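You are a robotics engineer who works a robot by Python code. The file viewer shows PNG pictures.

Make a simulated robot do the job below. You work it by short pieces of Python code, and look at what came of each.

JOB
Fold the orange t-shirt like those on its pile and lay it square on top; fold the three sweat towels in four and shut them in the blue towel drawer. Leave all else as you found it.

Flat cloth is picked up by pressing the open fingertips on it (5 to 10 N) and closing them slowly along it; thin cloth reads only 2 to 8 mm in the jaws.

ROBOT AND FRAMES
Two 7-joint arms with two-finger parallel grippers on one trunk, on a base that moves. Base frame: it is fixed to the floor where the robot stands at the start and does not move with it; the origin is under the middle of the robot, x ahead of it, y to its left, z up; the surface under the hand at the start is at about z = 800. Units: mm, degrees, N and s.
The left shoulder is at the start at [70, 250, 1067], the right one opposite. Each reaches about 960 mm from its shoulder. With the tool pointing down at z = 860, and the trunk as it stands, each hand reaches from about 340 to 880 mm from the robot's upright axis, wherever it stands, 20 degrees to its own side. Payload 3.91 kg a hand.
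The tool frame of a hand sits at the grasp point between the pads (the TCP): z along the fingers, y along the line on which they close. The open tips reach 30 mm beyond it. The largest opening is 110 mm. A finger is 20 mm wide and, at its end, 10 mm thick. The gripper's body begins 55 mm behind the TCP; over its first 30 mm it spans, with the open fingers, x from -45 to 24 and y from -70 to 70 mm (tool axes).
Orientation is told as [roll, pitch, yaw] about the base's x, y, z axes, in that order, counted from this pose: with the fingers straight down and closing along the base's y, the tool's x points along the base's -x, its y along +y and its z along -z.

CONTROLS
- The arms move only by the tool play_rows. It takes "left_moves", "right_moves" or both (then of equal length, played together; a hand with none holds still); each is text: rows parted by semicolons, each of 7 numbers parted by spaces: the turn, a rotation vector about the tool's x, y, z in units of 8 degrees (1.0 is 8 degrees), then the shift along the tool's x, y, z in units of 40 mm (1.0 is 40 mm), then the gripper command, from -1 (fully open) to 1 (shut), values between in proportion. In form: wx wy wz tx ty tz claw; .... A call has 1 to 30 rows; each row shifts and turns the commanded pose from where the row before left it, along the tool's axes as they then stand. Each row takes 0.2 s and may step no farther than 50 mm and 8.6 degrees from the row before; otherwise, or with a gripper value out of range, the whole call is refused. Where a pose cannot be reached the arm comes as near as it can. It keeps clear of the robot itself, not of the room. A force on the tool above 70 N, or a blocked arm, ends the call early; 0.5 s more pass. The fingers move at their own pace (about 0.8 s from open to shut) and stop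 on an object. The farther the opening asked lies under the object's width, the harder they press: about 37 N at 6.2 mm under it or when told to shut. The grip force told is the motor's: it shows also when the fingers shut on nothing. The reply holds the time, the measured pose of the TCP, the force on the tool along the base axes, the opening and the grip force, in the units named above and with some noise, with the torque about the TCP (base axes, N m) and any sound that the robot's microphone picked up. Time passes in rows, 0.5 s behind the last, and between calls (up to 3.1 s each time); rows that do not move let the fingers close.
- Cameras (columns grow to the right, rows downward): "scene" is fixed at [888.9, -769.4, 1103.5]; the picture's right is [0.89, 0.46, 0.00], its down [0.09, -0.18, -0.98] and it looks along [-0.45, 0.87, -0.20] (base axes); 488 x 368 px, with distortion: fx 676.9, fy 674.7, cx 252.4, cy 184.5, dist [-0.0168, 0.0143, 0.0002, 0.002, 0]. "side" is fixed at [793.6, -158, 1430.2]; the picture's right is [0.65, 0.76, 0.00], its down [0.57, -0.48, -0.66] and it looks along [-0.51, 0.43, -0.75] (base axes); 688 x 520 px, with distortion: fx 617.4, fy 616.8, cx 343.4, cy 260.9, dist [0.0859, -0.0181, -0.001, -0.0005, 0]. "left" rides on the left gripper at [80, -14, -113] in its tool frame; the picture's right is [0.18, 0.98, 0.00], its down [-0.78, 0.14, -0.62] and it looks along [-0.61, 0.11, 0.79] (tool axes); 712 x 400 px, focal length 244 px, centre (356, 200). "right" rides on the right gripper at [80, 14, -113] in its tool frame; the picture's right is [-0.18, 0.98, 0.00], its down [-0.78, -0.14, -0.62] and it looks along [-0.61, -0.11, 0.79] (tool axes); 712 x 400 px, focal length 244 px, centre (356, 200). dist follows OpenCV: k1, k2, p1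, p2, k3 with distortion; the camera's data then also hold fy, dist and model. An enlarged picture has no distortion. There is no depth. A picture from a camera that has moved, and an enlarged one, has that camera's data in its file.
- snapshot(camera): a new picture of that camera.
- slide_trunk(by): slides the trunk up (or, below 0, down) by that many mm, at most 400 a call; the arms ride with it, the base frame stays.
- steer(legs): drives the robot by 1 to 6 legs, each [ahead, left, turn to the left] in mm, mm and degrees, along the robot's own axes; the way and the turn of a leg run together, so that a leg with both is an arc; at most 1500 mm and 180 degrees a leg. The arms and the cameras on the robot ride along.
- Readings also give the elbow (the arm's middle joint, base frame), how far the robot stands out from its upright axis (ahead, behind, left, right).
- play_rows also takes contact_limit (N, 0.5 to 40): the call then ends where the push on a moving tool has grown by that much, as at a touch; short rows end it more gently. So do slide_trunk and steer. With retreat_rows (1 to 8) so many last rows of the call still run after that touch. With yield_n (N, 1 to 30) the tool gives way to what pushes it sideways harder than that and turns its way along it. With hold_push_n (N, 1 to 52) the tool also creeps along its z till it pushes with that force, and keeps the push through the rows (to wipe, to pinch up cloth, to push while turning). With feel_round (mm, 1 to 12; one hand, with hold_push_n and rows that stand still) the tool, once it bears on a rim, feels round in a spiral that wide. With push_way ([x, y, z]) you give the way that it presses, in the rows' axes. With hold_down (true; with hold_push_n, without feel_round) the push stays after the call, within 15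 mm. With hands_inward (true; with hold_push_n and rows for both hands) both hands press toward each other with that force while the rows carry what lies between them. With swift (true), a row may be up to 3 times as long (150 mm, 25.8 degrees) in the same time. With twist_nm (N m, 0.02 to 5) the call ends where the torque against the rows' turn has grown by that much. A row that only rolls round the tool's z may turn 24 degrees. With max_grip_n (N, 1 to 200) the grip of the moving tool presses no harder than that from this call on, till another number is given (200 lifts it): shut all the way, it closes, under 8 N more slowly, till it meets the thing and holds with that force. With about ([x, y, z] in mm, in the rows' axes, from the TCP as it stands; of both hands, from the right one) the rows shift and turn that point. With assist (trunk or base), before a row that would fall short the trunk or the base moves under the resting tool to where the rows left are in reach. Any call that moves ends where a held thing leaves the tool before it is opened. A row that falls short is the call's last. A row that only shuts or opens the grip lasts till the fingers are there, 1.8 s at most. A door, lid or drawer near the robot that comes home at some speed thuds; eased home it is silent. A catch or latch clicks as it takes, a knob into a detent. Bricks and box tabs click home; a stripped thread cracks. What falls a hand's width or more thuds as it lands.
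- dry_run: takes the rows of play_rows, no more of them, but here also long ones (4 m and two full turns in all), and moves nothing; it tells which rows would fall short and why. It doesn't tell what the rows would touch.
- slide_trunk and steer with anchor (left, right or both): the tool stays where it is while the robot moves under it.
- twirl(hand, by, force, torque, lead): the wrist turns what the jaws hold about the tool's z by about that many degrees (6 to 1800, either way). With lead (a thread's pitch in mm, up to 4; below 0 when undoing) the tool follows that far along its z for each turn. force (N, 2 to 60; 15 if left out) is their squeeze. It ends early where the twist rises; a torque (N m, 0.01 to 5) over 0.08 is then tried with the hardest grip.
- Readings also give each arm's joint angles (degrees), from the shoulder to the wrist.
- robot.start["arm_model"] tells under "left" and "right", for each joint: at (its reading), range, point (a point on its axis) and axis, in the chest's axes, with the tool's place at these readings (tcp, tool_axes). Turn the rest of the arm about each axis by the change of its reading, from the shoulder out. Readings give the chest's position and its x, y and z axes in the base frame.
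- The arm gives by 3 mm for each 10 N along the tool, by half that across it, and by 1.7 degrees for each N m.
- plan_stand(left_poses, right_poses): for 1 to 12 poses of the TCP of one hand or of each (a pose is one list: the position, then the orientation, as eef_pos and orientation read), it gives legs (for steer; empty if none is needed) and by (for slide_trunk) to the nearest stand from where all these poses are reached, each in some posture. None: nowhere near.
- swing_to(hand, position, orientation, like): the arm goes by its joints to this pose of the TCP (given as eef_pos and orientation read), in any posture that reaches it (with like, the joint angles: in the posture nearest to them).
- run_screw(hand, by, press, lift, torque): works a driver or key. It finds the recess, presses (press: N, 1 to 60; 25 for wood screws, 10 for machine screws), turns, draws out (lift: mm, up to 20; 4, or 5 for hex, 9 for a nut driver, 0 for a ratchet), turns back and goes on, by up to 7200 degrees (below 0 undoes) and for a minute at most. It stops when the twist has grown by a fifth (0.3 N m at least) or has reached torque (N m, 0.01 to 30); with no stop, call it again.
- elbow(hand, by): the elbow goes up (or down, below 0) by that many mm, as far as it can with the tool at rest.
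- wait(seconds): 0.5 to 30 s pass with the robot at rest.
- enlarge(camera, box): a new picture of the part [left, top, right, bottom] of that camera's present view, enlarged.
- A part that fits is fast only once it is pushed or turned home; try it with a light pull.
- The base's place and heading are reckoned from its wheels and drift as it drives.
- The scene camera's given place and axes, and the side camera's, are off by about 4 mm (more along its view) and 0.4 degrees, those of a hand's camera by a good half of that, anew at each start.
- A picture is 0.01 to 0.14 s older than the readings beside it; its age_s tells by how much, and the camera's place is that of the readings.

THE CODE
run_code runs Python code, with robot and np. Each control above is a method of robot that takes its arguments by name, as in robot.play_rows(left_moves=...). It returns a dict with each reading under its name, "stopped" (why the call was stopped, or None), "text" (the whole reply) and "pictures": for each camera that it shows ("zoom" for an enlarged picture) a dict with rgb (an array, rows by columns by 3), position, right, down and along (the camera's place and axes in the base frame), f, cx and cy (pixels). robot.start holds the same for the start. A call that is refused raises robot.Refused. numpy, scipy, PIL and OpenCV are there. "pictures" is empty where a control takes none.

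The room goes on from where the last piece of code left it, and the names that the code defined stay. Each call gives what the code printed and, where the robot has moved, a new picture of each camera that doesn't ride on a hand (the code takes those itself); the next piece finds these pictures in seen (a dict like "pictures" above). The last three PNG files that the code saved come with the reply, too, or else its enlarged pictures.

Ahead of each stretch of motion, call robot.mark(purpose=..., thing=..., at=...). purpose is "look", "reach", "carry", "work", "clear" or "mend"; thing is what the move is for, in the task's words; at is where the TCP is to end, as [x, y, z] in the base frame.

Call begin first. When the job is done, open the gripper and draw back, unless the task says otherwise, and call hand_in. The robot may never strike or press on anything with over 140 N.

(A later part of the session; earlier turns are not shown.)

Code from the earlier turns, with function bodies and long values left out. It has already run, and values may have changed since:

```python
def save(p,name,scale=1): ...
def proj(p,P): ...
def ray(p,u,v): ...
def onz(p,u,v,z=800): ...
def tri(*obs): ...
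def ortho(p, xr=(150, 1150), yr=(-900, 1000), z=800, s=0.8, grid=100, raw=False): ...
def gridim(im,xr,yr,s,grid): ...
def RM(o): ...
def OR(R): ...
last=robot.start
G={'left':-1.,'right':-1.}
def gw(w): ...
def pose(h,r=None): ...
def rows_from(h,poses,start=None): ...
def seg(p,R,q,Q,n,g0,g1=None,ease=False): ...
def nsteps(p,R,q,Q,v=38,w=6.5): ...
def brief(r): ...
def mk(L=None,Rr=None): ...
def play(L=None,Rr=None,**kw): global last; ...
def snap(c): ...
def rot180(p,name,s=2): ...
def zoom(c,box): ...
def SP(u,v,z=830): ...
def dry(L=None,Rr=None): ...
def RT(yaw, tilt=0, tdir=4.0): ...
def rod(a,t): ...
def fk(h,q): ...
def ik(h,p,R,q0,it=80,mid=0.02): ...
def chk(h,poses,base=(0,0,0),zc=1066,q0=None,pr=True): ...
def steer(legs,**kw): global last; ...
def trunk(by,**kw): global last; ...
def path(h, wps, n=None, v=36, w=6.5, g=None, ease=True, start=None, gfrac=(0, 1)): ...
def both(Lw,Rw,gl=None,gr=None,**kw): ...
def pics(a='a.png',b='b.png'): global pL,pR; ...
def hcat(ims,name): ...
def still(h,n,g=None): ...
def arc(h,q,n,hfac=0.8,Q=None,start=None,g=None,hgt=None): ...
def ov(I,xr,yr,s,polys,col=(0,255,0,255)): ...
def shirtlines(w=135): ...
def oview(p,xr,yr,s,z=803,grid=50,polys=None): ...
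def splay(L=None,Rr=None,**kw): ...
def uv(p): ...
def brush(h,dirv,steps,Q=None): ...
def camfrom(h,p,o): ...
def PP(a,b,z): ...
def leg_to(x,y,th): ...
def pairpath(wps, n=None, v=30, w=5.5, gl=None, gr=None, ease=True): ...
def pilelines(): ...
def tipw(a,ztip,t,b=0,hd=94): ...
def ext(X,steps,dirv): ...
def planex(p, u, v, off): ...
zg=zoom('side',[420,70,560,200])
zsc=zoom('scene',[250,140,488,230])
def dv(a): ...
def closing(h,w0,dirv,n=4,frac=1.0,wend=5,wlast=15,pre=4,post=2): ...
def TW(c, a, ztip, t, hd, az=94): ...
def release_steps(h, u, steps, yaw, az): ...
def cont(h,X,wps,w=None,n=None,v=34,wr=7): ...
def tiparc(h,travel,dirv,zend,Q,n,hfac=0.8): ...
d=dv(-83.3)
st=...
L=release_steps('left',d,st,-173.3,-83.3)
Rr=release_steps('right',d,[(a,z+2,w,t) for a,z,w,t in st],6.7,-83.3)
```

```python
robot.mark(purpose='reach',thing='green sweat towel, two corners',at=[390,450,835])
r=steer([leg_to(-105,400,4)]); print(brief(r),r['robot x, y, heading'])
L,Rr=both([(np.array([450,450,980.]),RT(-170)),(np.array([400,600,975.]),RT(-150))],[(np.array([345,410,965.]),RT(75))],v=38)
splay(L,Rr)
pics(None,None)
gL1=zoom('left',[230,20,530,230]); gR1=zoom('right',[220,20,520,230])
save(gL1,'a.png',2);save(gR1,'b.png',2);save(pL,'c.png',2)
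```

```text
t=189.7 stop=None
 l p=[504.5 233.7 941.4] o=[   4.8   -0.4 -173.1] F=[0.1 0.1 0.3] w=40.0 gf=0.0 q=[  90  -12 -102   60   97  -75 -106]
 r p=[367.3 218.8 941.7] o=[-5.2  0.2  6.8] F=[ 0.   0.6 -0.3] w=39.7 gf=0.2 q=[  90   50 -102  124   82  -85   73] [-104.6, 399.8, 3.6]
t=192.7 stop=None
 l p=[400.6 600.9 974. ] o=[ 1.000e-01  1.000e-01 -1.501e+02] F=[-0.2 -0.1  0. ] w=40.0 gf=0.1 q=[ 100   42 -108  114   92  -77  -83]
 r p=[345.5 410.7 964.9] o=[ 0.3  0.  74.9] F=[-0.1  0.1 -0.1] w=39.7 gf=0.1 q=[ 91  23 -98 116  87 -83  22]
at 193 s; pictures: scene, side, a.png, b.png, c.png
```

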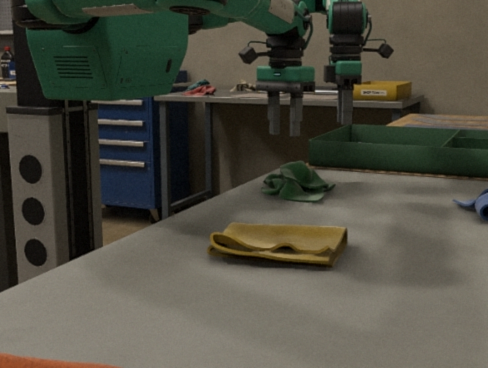

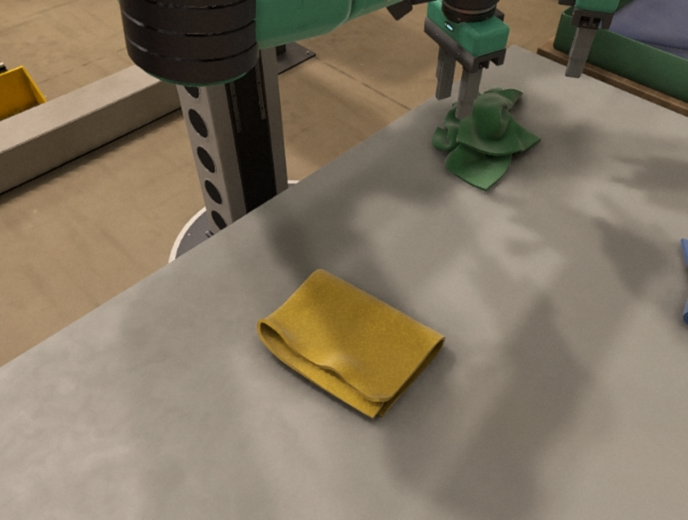

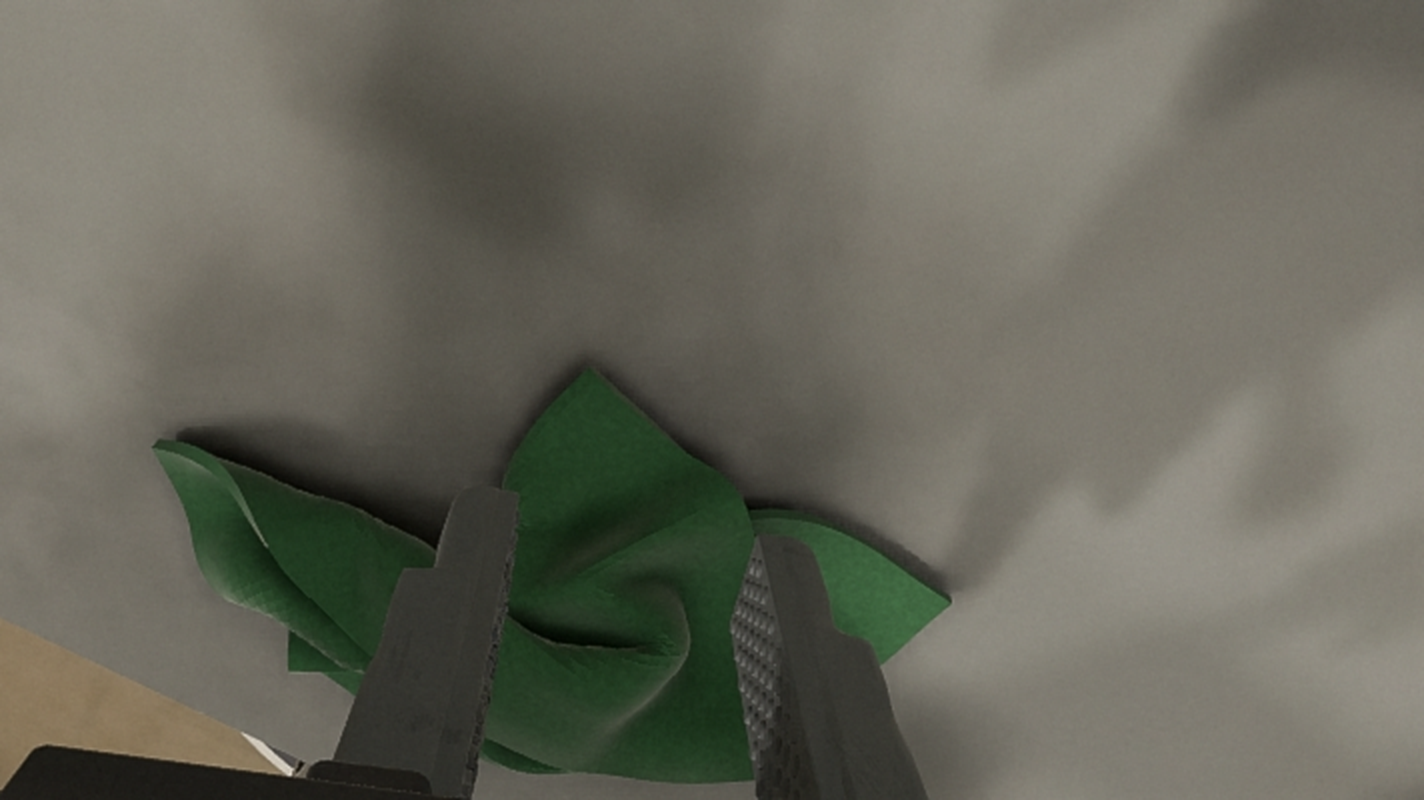

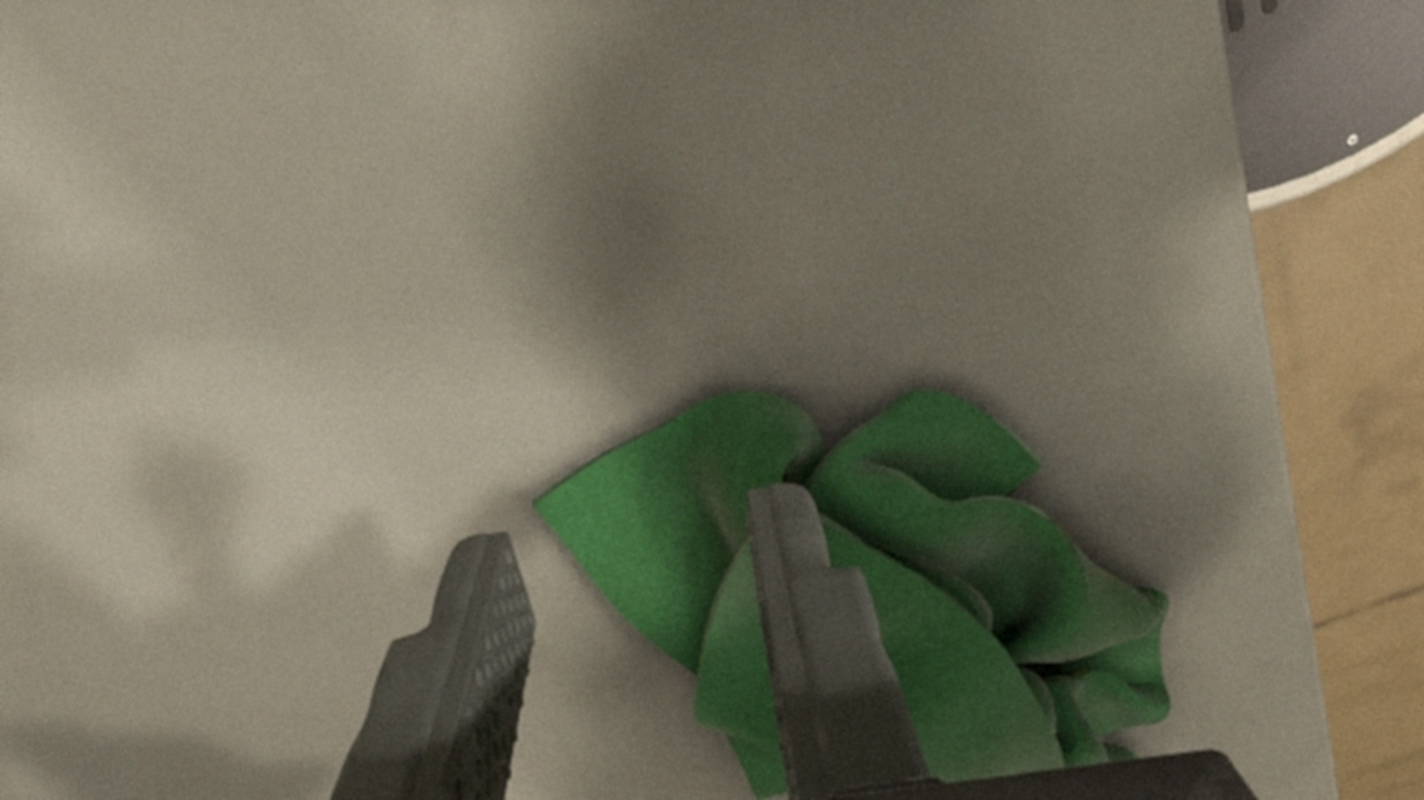

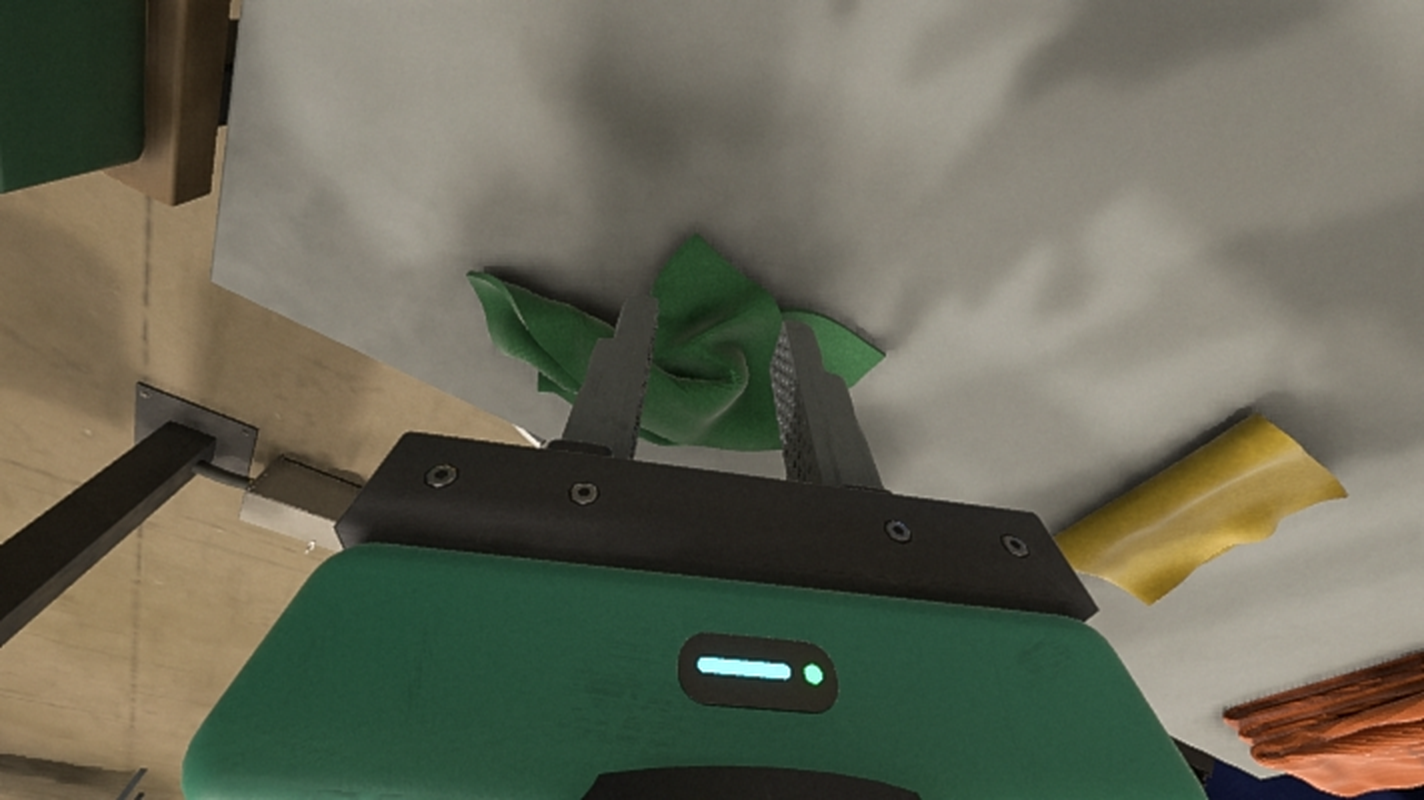

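```python
zs1=zoom('scene',[258,152,340,210]); save(zs1,'a.png',2.4)
zs2=zoom('side',[428,82,545,195]); save(zs2,'b.png',1.8)
gR2=zoom('right',[330,110,480,240]); save(gR2,'c.png',2)
print('C1',tri((gL1,951/2,601/2),(gR1,535/2,505/2)),'C3',onz(gL1,590/2,368/2,815), tri((zg,873/1.6,440/1.6),(zsc,526/3,549/3)),'C2',tri((zg,343/1.6,450/1.6),(zsc,215/3,515/3)),'C4',onz(gR1,1040/2,465/2,810),'C5',tri((zg,755/1.6,148/1.6),(gL1,155/2,445/2)))
```

```text
C1 (array([402.96346357, 445.15826302, 806.93727002]), [1.5840234606775754, 1.5840234606773675]) C3 [385.53565642 598.90179651 815.        ] (array([381.66622287, 603.82020758, 812.129785  ]), [0.9324099422257419, 0.9324099422258586]) C2 (array([322.71479722, 466.37929614, 842.65887556]), [0.6794152607193994, 0.6794152607192337]) C4 [255.59886982 498.63525134 810.        ] C5 (array([277.57338503, 687.43711321, 809.30204082]), [0.7575833481967299, 0.7575833481967923])
at 193 s; pictures: a.png, b.png, c.png
```

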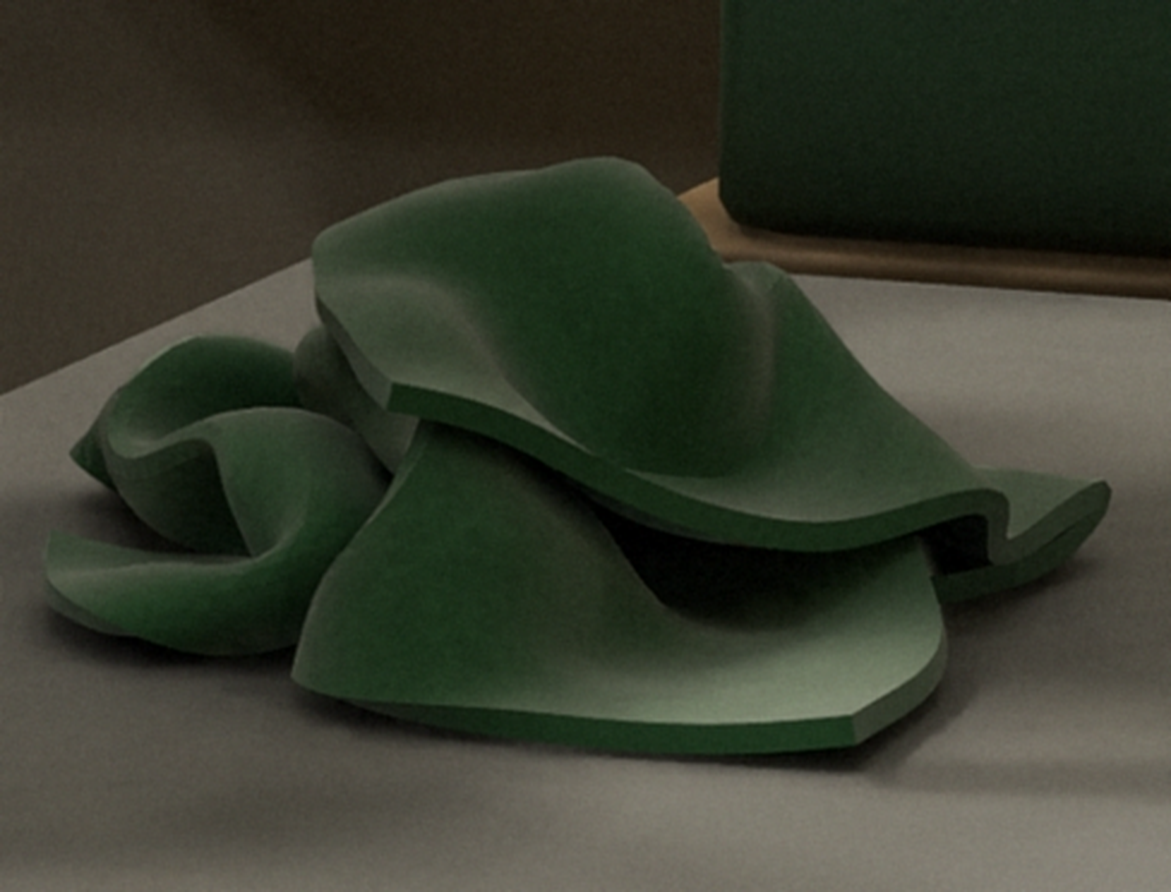

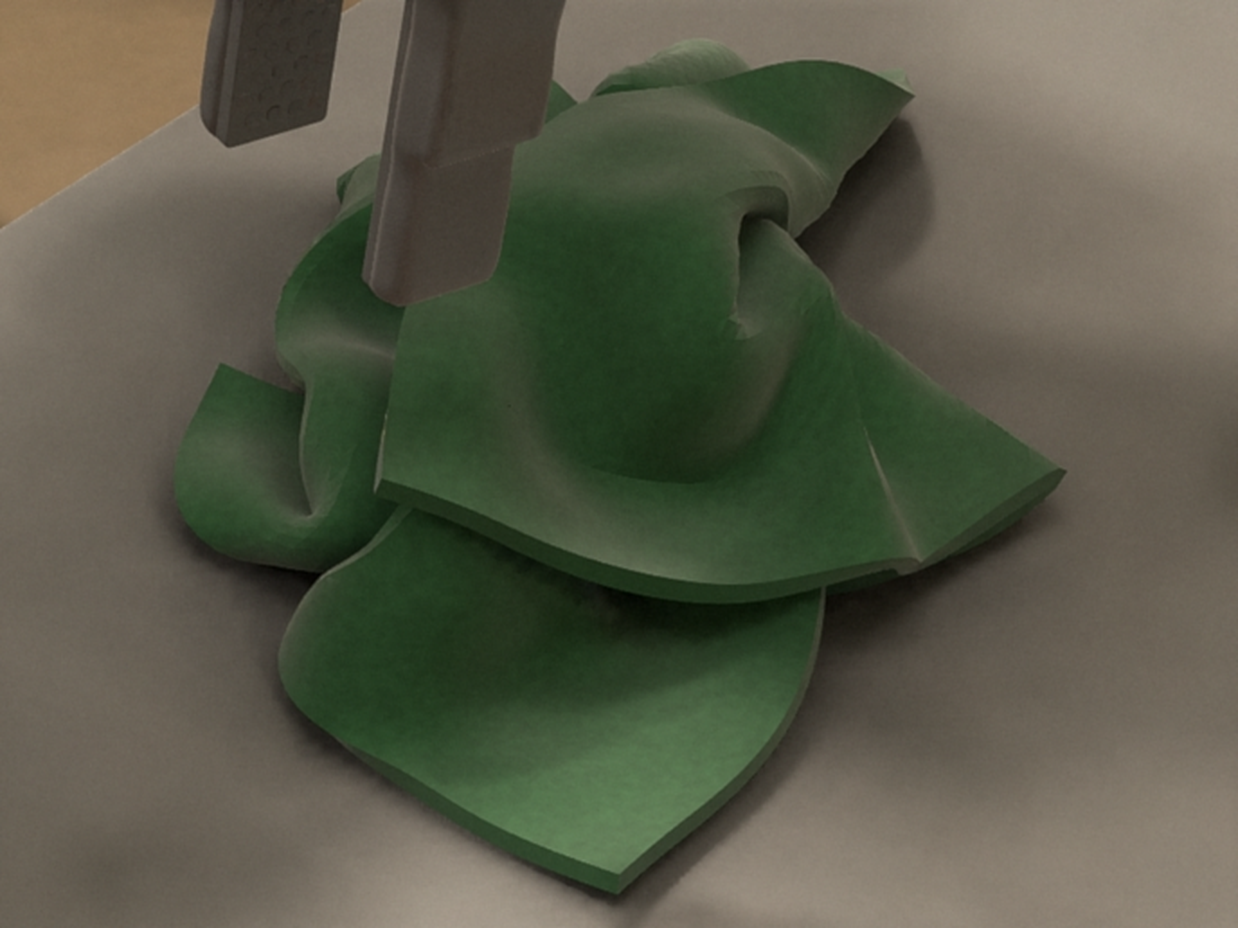

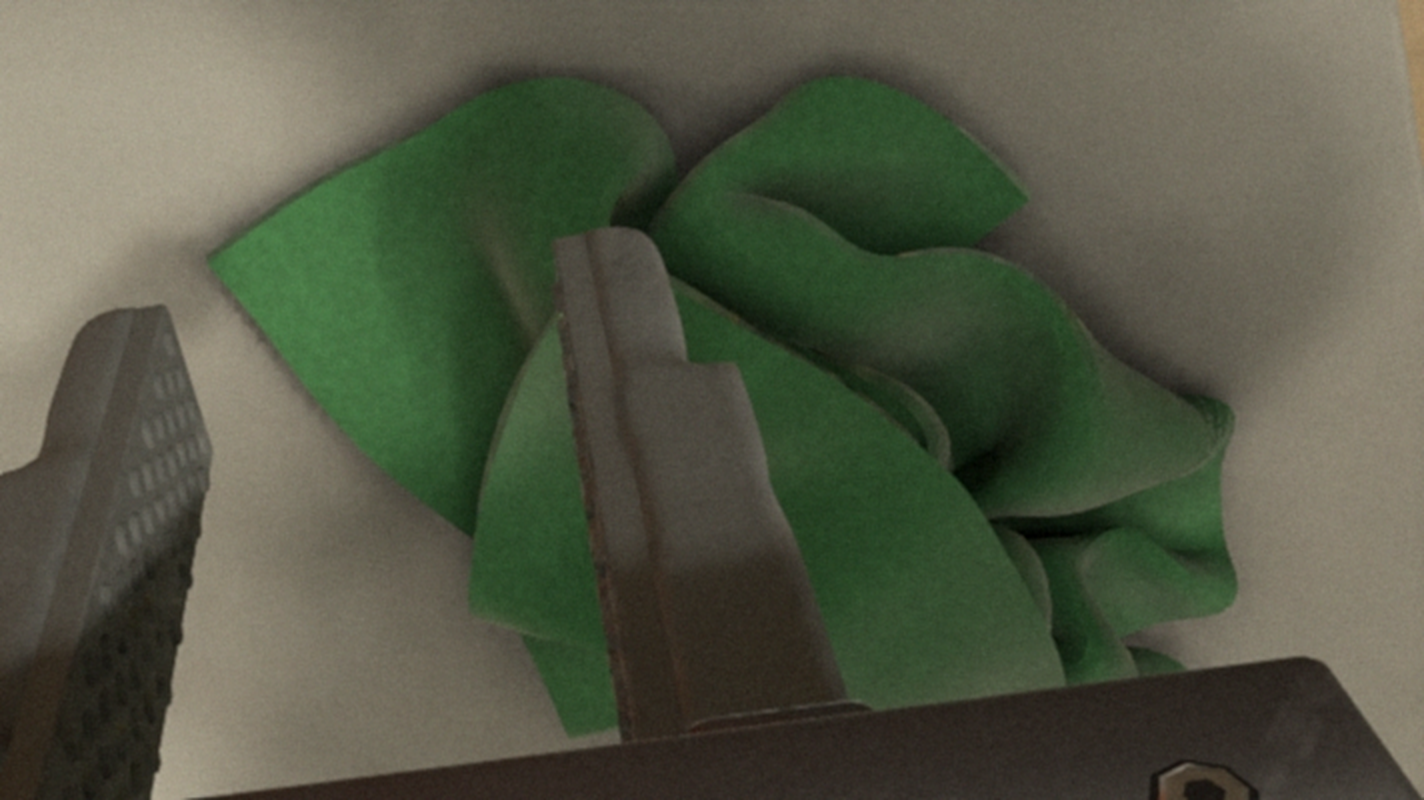

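```python
print('C4',tri((zs1,50/2.4,533/2.4),(zs2,221/1.8,365/1.8)),tri((zs2,221/1.8,365/1.8),(gR2,1028/2,200/2)))
print('C1 w',tri((zs1,855/2.4,713/2.4),(zs2,620/1.8,875/1.8)))
print('crease',tri((zs1,250/2.4,556/2.4),(zs2,311/1.8,514/1.8)))
hcat([ortho(gR2,xr=(200,430),yr=(410,640),s=3,z=810,grid=20),ortho(zs2,xr=(200,430),yr=(410,640),s=3,z=810,grid=20)],'a.png')
```

```text
C4 (array([249.35386035, 505.94803708, 809.54227397]), [0.6774343334653302, 0.6774343334653152]) (array([257.65268473, 495.29813496, 818.35103834]), [1.025111378278463, 1.0251113782785048])
C1 w (array([401.3728395 , 452.16456425, 808.36540148]), [0.6778229604014083, 0.677822960401452])
crease (array([296.87010991, 479.10556352, 815.04436578]), [2.006825603604399, 2.0068256036043697])
at 193 s; pictures: a.png
```

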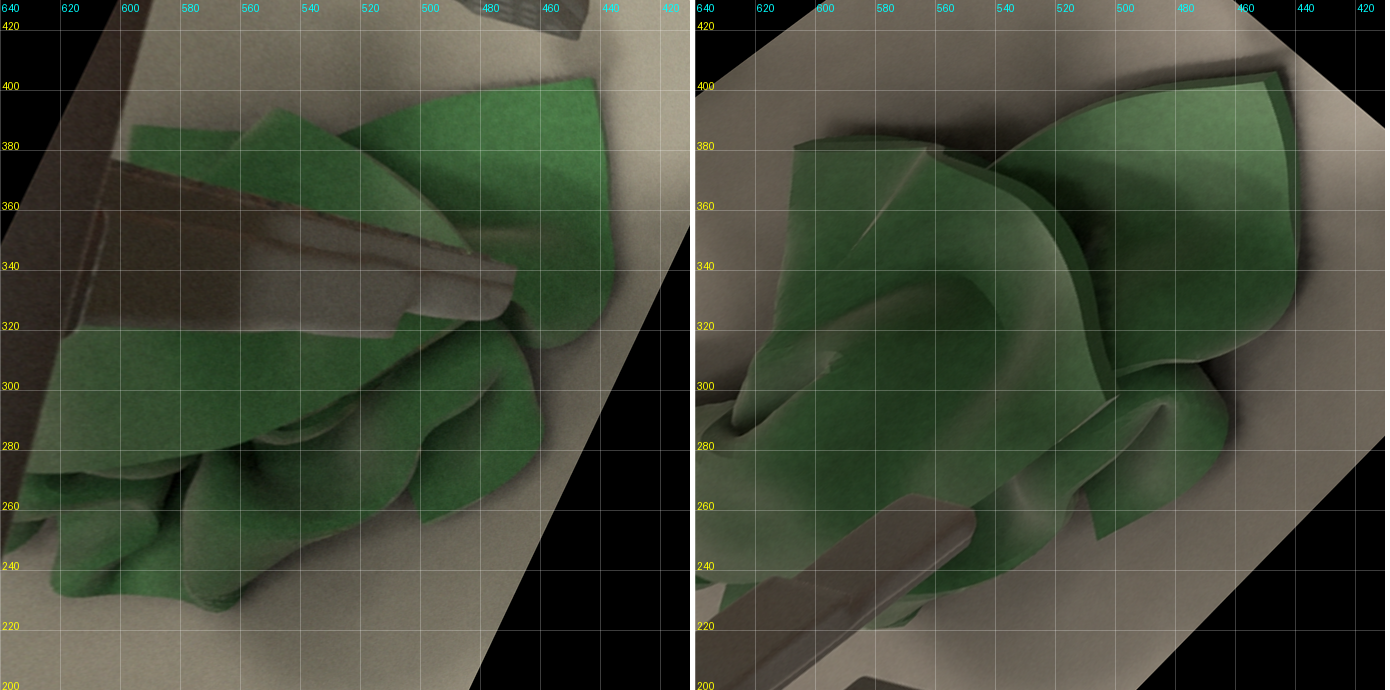

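```python
L,Rr=both([(np.array([450,690,1000.]),RT(-100))],[(np.array([385,458,900.]),RT(92,3,185)),(np.array([390,465,836.]),RT(95,4,185))],gw(60),gw(38),v=24)
robot.mark(purpose='reach',thing='green sweat towel, corner',at=[390,465,830])
splay(L,Rr)
pR=snap('right'); ortho(pR,xr=(330,450),yr=(400,520),s=5,z=806,grid=20).save('a.png')
```

```text
t=195.7 stop=None
 l p=[ 449.4  689.9 1000.4] o=[  -0.1   -0.2 -100. ] F=[-0.3 -0.1  0.1] w=61.1 gf=0.0 q=[ 104   49 -109  105   96  -79  -49]
 r p=[390.2 464.8 836. ] o=[ 3.7  0.2 95.1] F=[-0.4  0.4 -0.1] w=39.7 gf=0.1 q=[  80   13 -104   95   82  -76   -7]
at 196 s; pictures: scene, side, a.png
```

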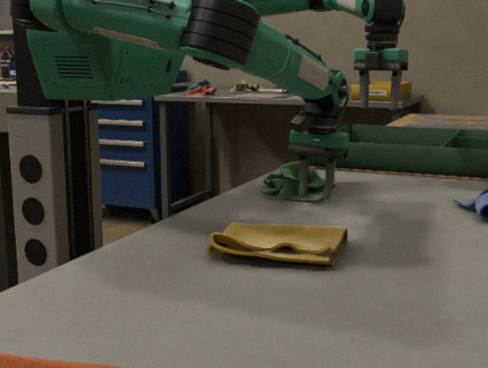

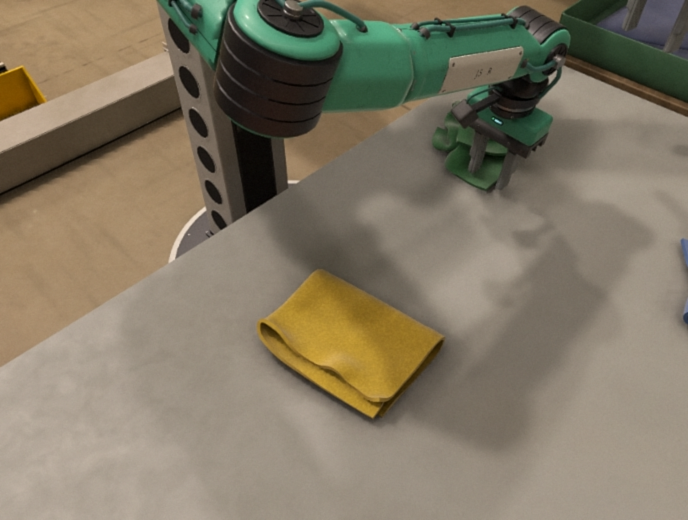

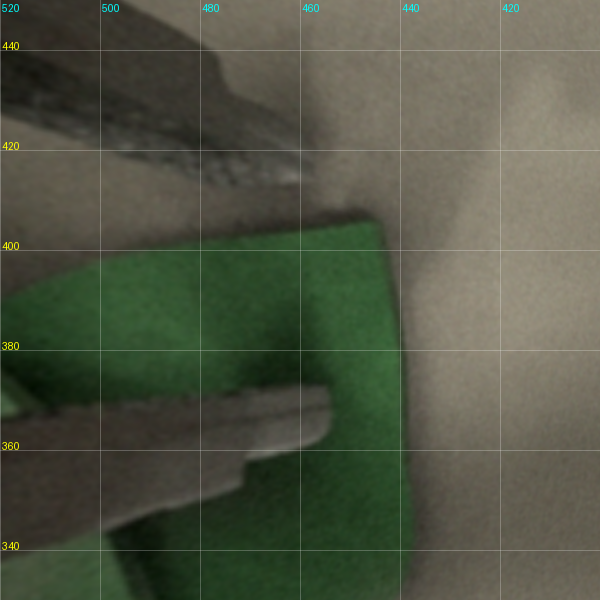

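```python
def closing(h,w0,dirv,n=4,frac=1.0,wend=5,wlast=15,pre=4,post=3):
    p,R=pose(h); dirv=np.array(dirv,float); ws=[w0]*(pre+1)+[w0+(wlast-w0)*i/n for i in range(1,n+1)]+[wend]*(post+1)
    out=[];k=0
    for i,w in enumerate(ws):
        wn=ws[min(i+1,len(ws)-1)]
        if w<=wend+1e-6: k+=1
        out.append((p+dirv*(frac*(w0-wn)/2+0.4*k-0.8*(wn<=wend+1e-6)),R,G[h] if w==w0 else (gw(w) if w>wend+1e-6 else 1.0)))
    return out
robot.mark(purpose='work',thing='green sweat towel, pinch corner',at=[373,464,828])
splay(None,closing('right',40,dv(185)),hold_push_n=7)
if last['right_gripper_width']>2:
    robot.mark(purpose='carry',thing='green sweat towel, lift to hang',at=[470,380,1300])
    Rr=path('right',[(np.array([400,440,900.]),RT(95)),(np.array([420,440,1100.]),RT(94)),(np.array([460,390,1300.]),RT(94))],v=32)
    splay(None,Rr)
    robot.wait(seconds=1.0)
    side=snap('side');scene=snap('scene'); pics(None,None)
    save(side,'a.png',2);save(scene,'b.png',2.5);save(pR,'c.png',2)
```

```text
t=203.4 stop=None
 l p=[ 449.8  689.5 1000.4] o=[  -0.1   -0.2 -100. ] F=[-0.3  0.1  0.1] w=61.1 gf=0.2 q=[ 103   48 -109  105   96  -79  -49]
 r p=[373.1 464.3 828.9] o=[ 3.7  0.1 95. ] F=[1.6 0.  6.4] w=5.4 gf=5.5 q=[  79   13 -104   98   80  -75   -5]
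t=207.8 stop=None
 l p=[ 449.9  689.3 1000.4] o=[  -0.1   -0.2 -100. ] F=[0.1 0.1 0.1] w=61.1 gf=0.1 q=[ 103   48 -109  105   96  -79  -49]
 r p=[ 458.2  389.1 1296.4] o=[ 0.2  0.2 94.3] F=[ 0.   0.2 -0.6] w=5.1 gf=4.6 q=[ 119   20  -88   84  116 -104  -23]
at 209 s; pictures: scene, side, a.png, b.png, c.png
```

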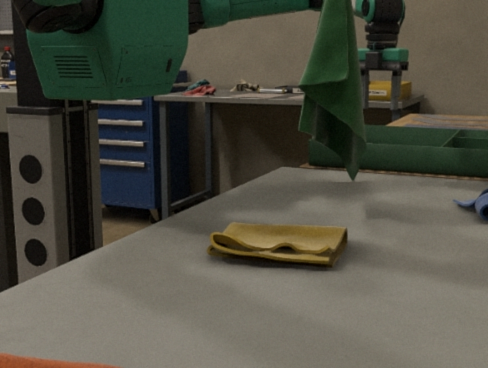

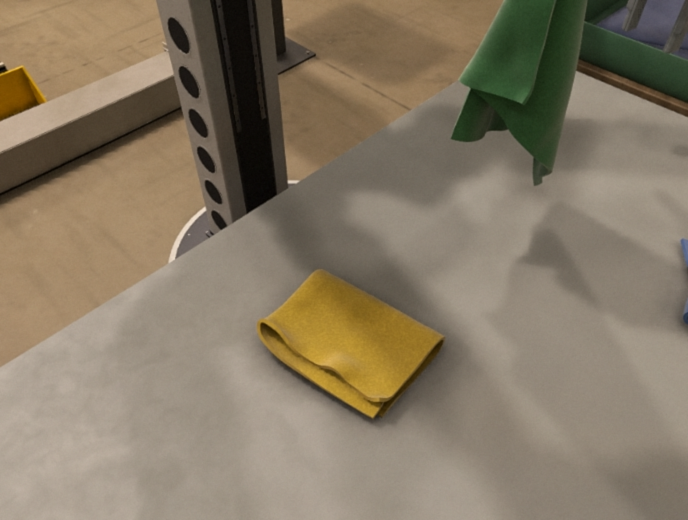

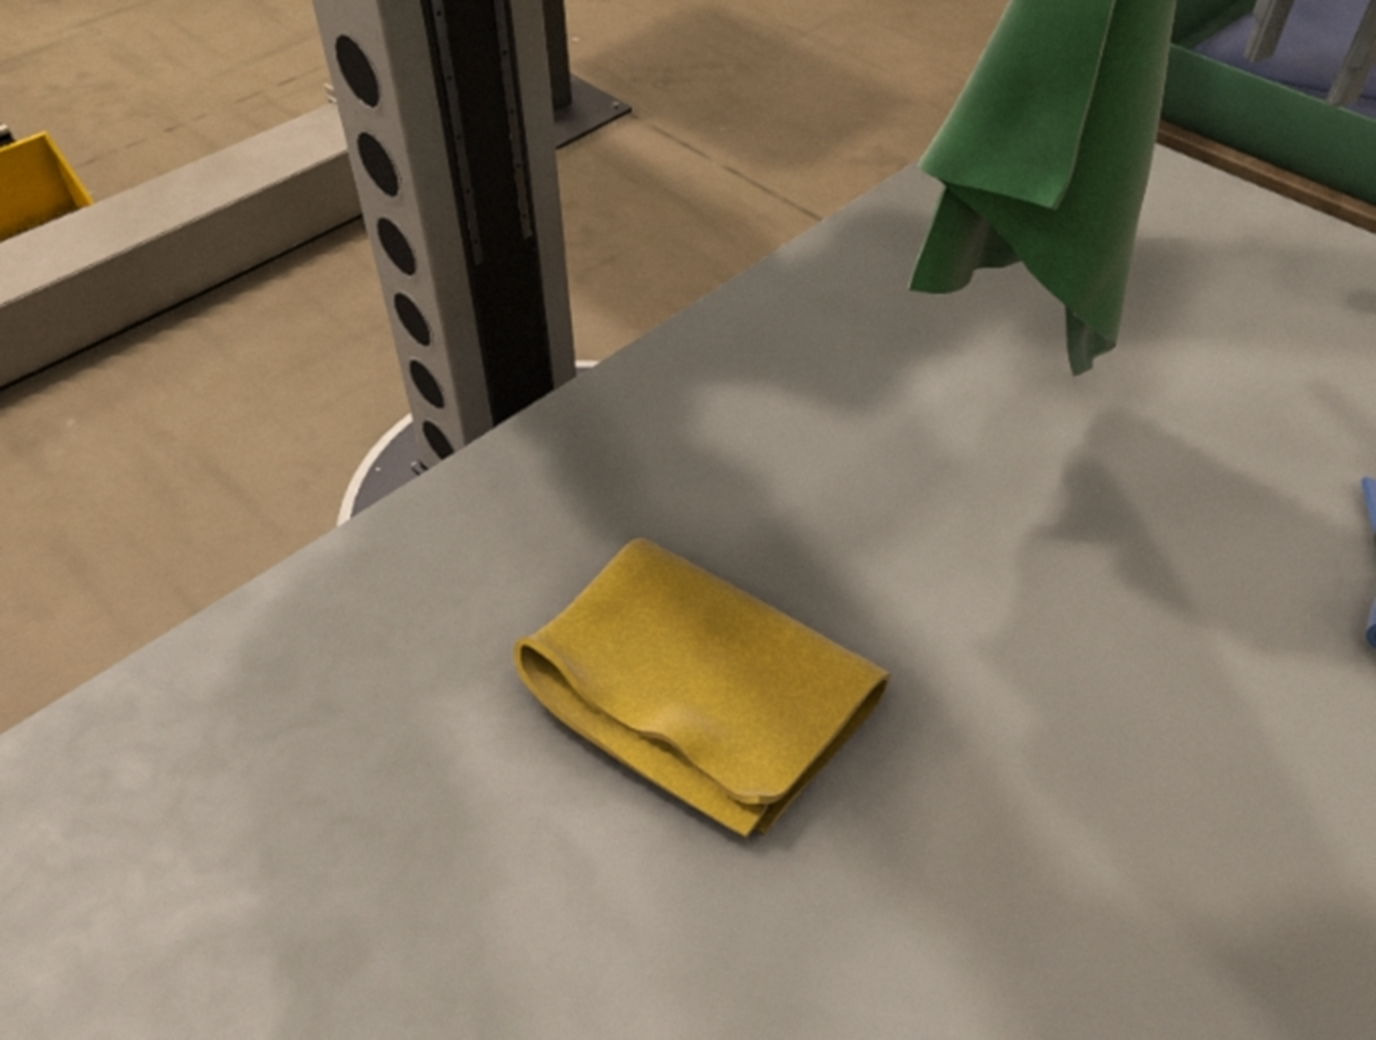

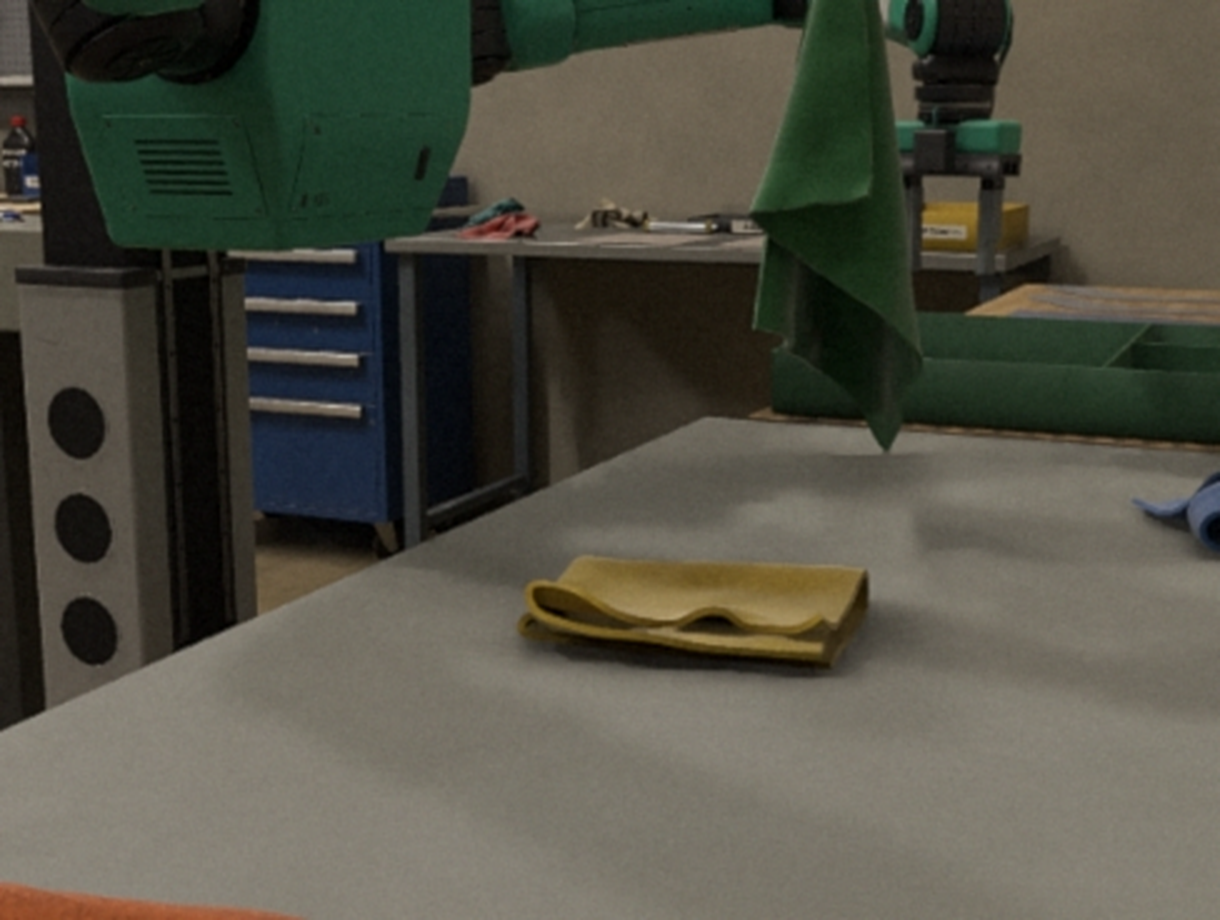

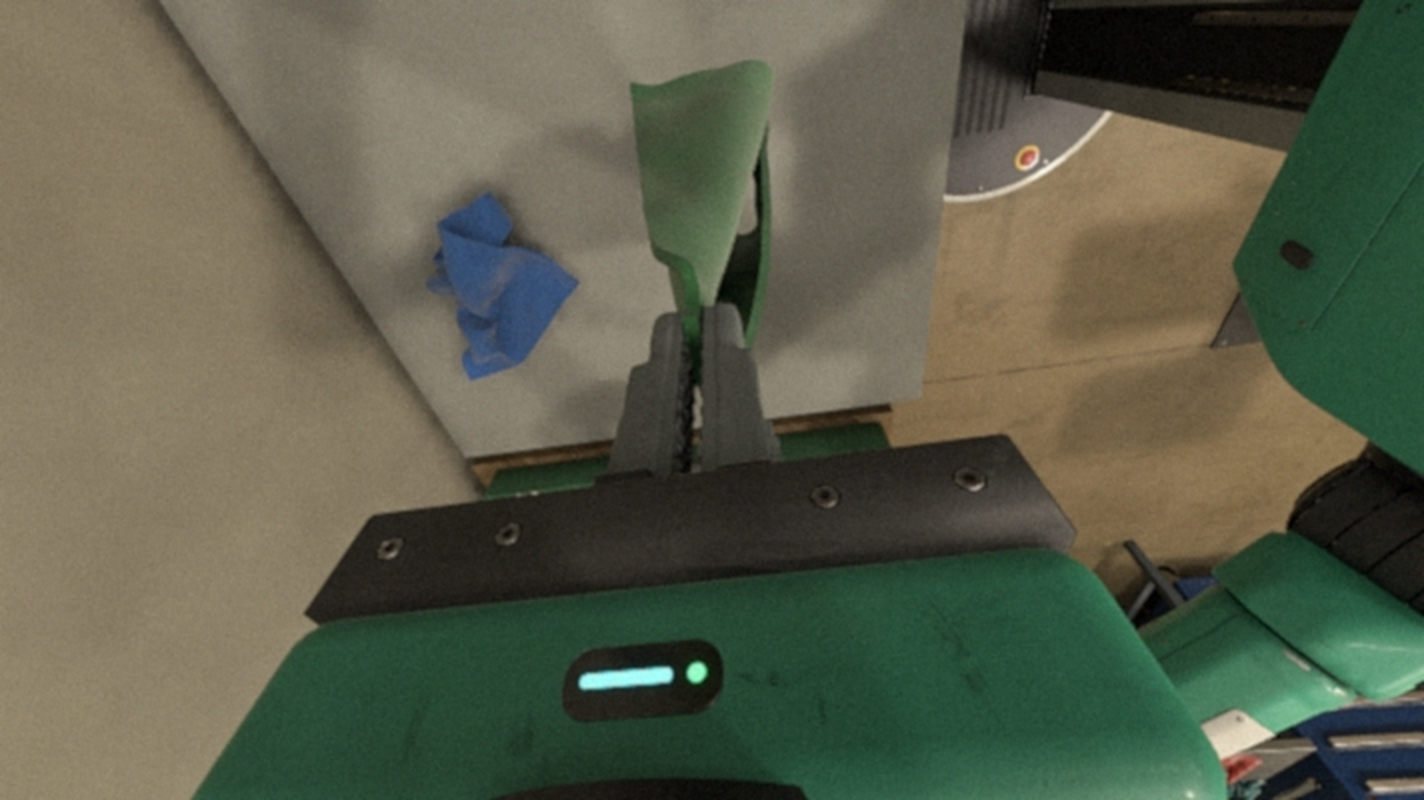

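```python
zs=zoom('side',[430,0,610,200]); zc=zoom('scene',[270,0,400,195]); save(zs,'a.png',1.8); save(zc,'b.png',2.4)
side=snap('side');scene=snap('scene');pR=snap('right')
print('A',tri((side,529,103),(scene,348,78)),tri((side,529,103),(pR,632/2,84/2)))
print('fold',tri((side,461,83),(scene,300,86)),tri((side,461,83),(pR,765/2,63/2)))
print('B',tri((side,455,145),(scene,302,131)))
print('bottom',tri((side,537,187),(scene,354,181)))
save(pR,'c.png',2)
```

```text
A (array([ 495.32845148,  345.62594353, 1053.05522991]), [1.2882179638564561, 1.2882179638564535]) (array([ 501.62306795,  333.63041023, 1060.81386796]), [1.9044083953193316, 1.9044083953192823])
fold (array([ 408.65476502,  340.1272815 , 1037.40875699]), [1.3219807535275159, 1.3219807535273034]) (array([ 417.96620362,  331.0407478 , 1044.71148888]), [0.6638317231817767, 0.6638317231818223])
B (array([416.13404756, 337.29017844, 957.69423639]), [2.4285842198593977, 2.428584219859212])
bottom (array([469.97505605, 467.73096951, 849.41379687]), [1.0895685781076014, 1.089568578107517])
at 214 s; pictures: a.png, b.png, c.png
```

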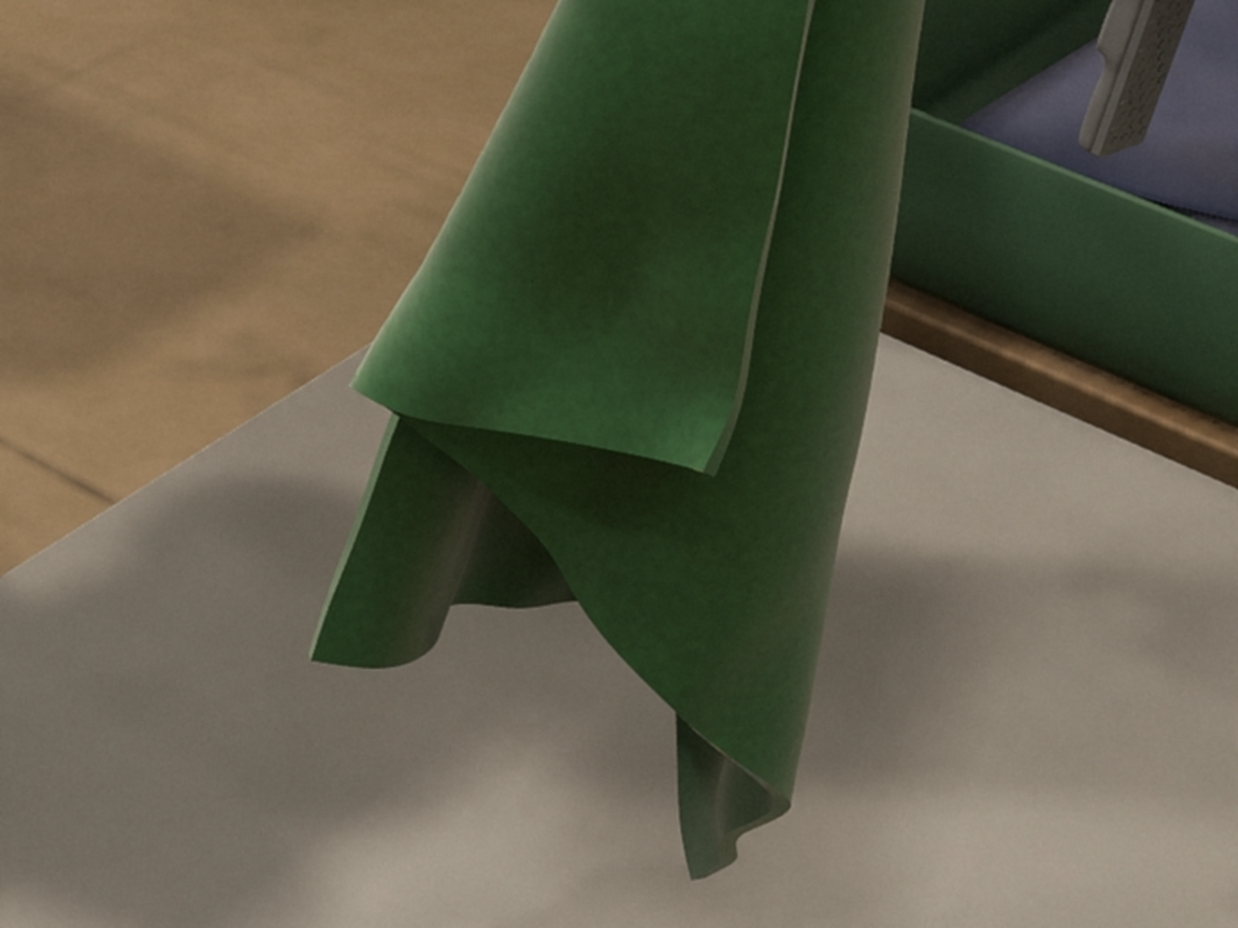

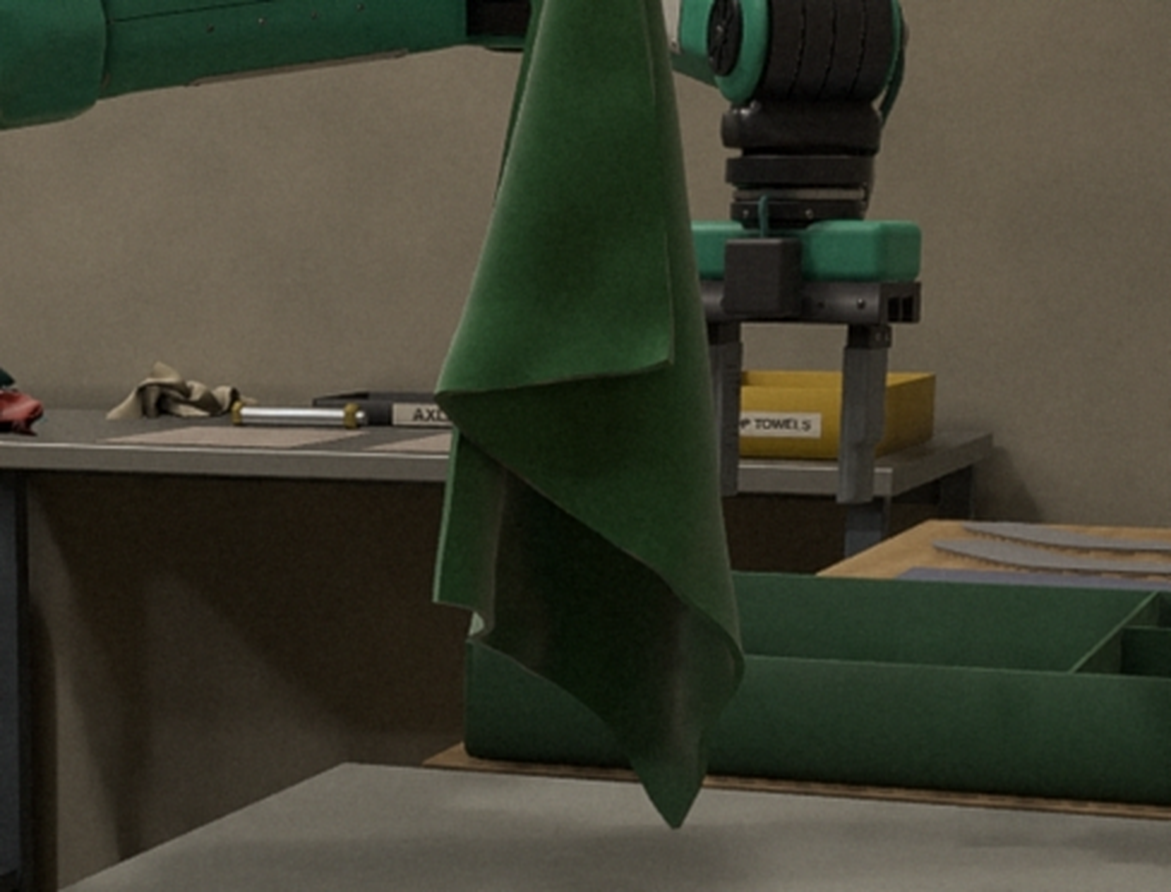

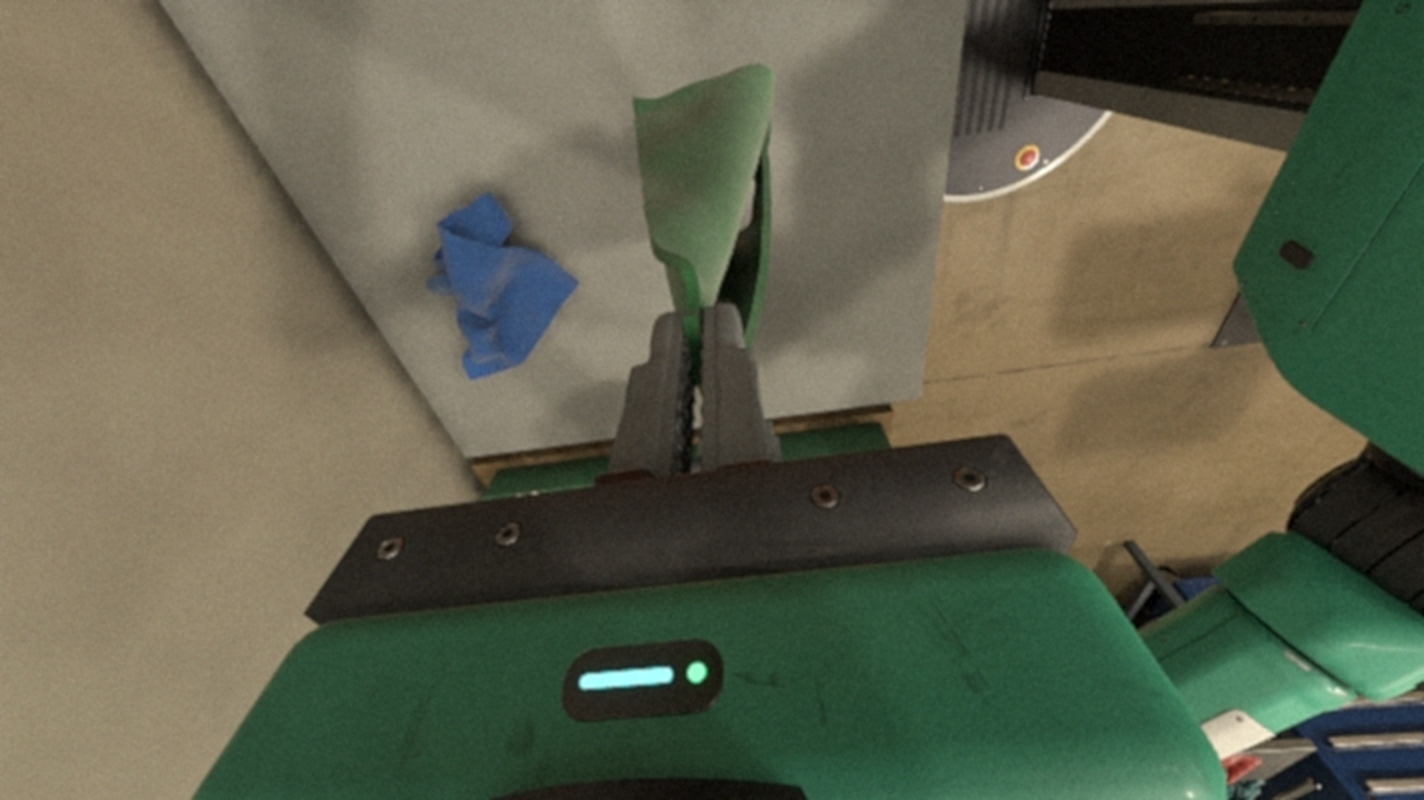

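```python
def RH(az,pitch):
    # tool pointing toward azimuth az, 'pitch' degrees below horizontal, camera underneath / behind
    return RT(az,90-pitch,az)
print(np.round(RH(-86,15),2))
pr,Rq=pose('right')
Rr=path('right',[(pr+[0,0,0],RT(184))],n=20)
L=path('left',[(np.array([490,610,1060.]),RH(-90,45)),(np.array([508,520,1098.]),RH(-88,15))],n=20,g=gw(50))
robot.mark(purpose='reach',thing='green sweat towel, second corner',at=[508,432,1078])
splay(L,Rr)
side=snap('side');scene=snap('scene'); pics()
save(zoom('scene',[270,0,450,195]),'c.png',2.4)
```

```text
[[-0.02  1.    0.07]
 [ 0.26  0.07 -0.96]
 [-0.97 -0.   -0.26]]
t=218.2 stop=None
 l p=[ 507.8  520.3 1097.9] o=[ -0.7 -74.8 -87.5] F=[-4.3  1.1  1.6] w=52.2 gf=0.0 q=[ 73  45 -74  94 143 -49 -69]
 r p=[ 458.1  389.3 1296.5] o=[-1.000e-01  0.000e+00 -1.762e+02] F=[-0.3  0.4 -0.5] w=2.9 gf=36.9 q=[ 118   20  -87   84  116 -105 -112]
at 219 s; pictures: scene, side, a.png, b.png, c.png
```

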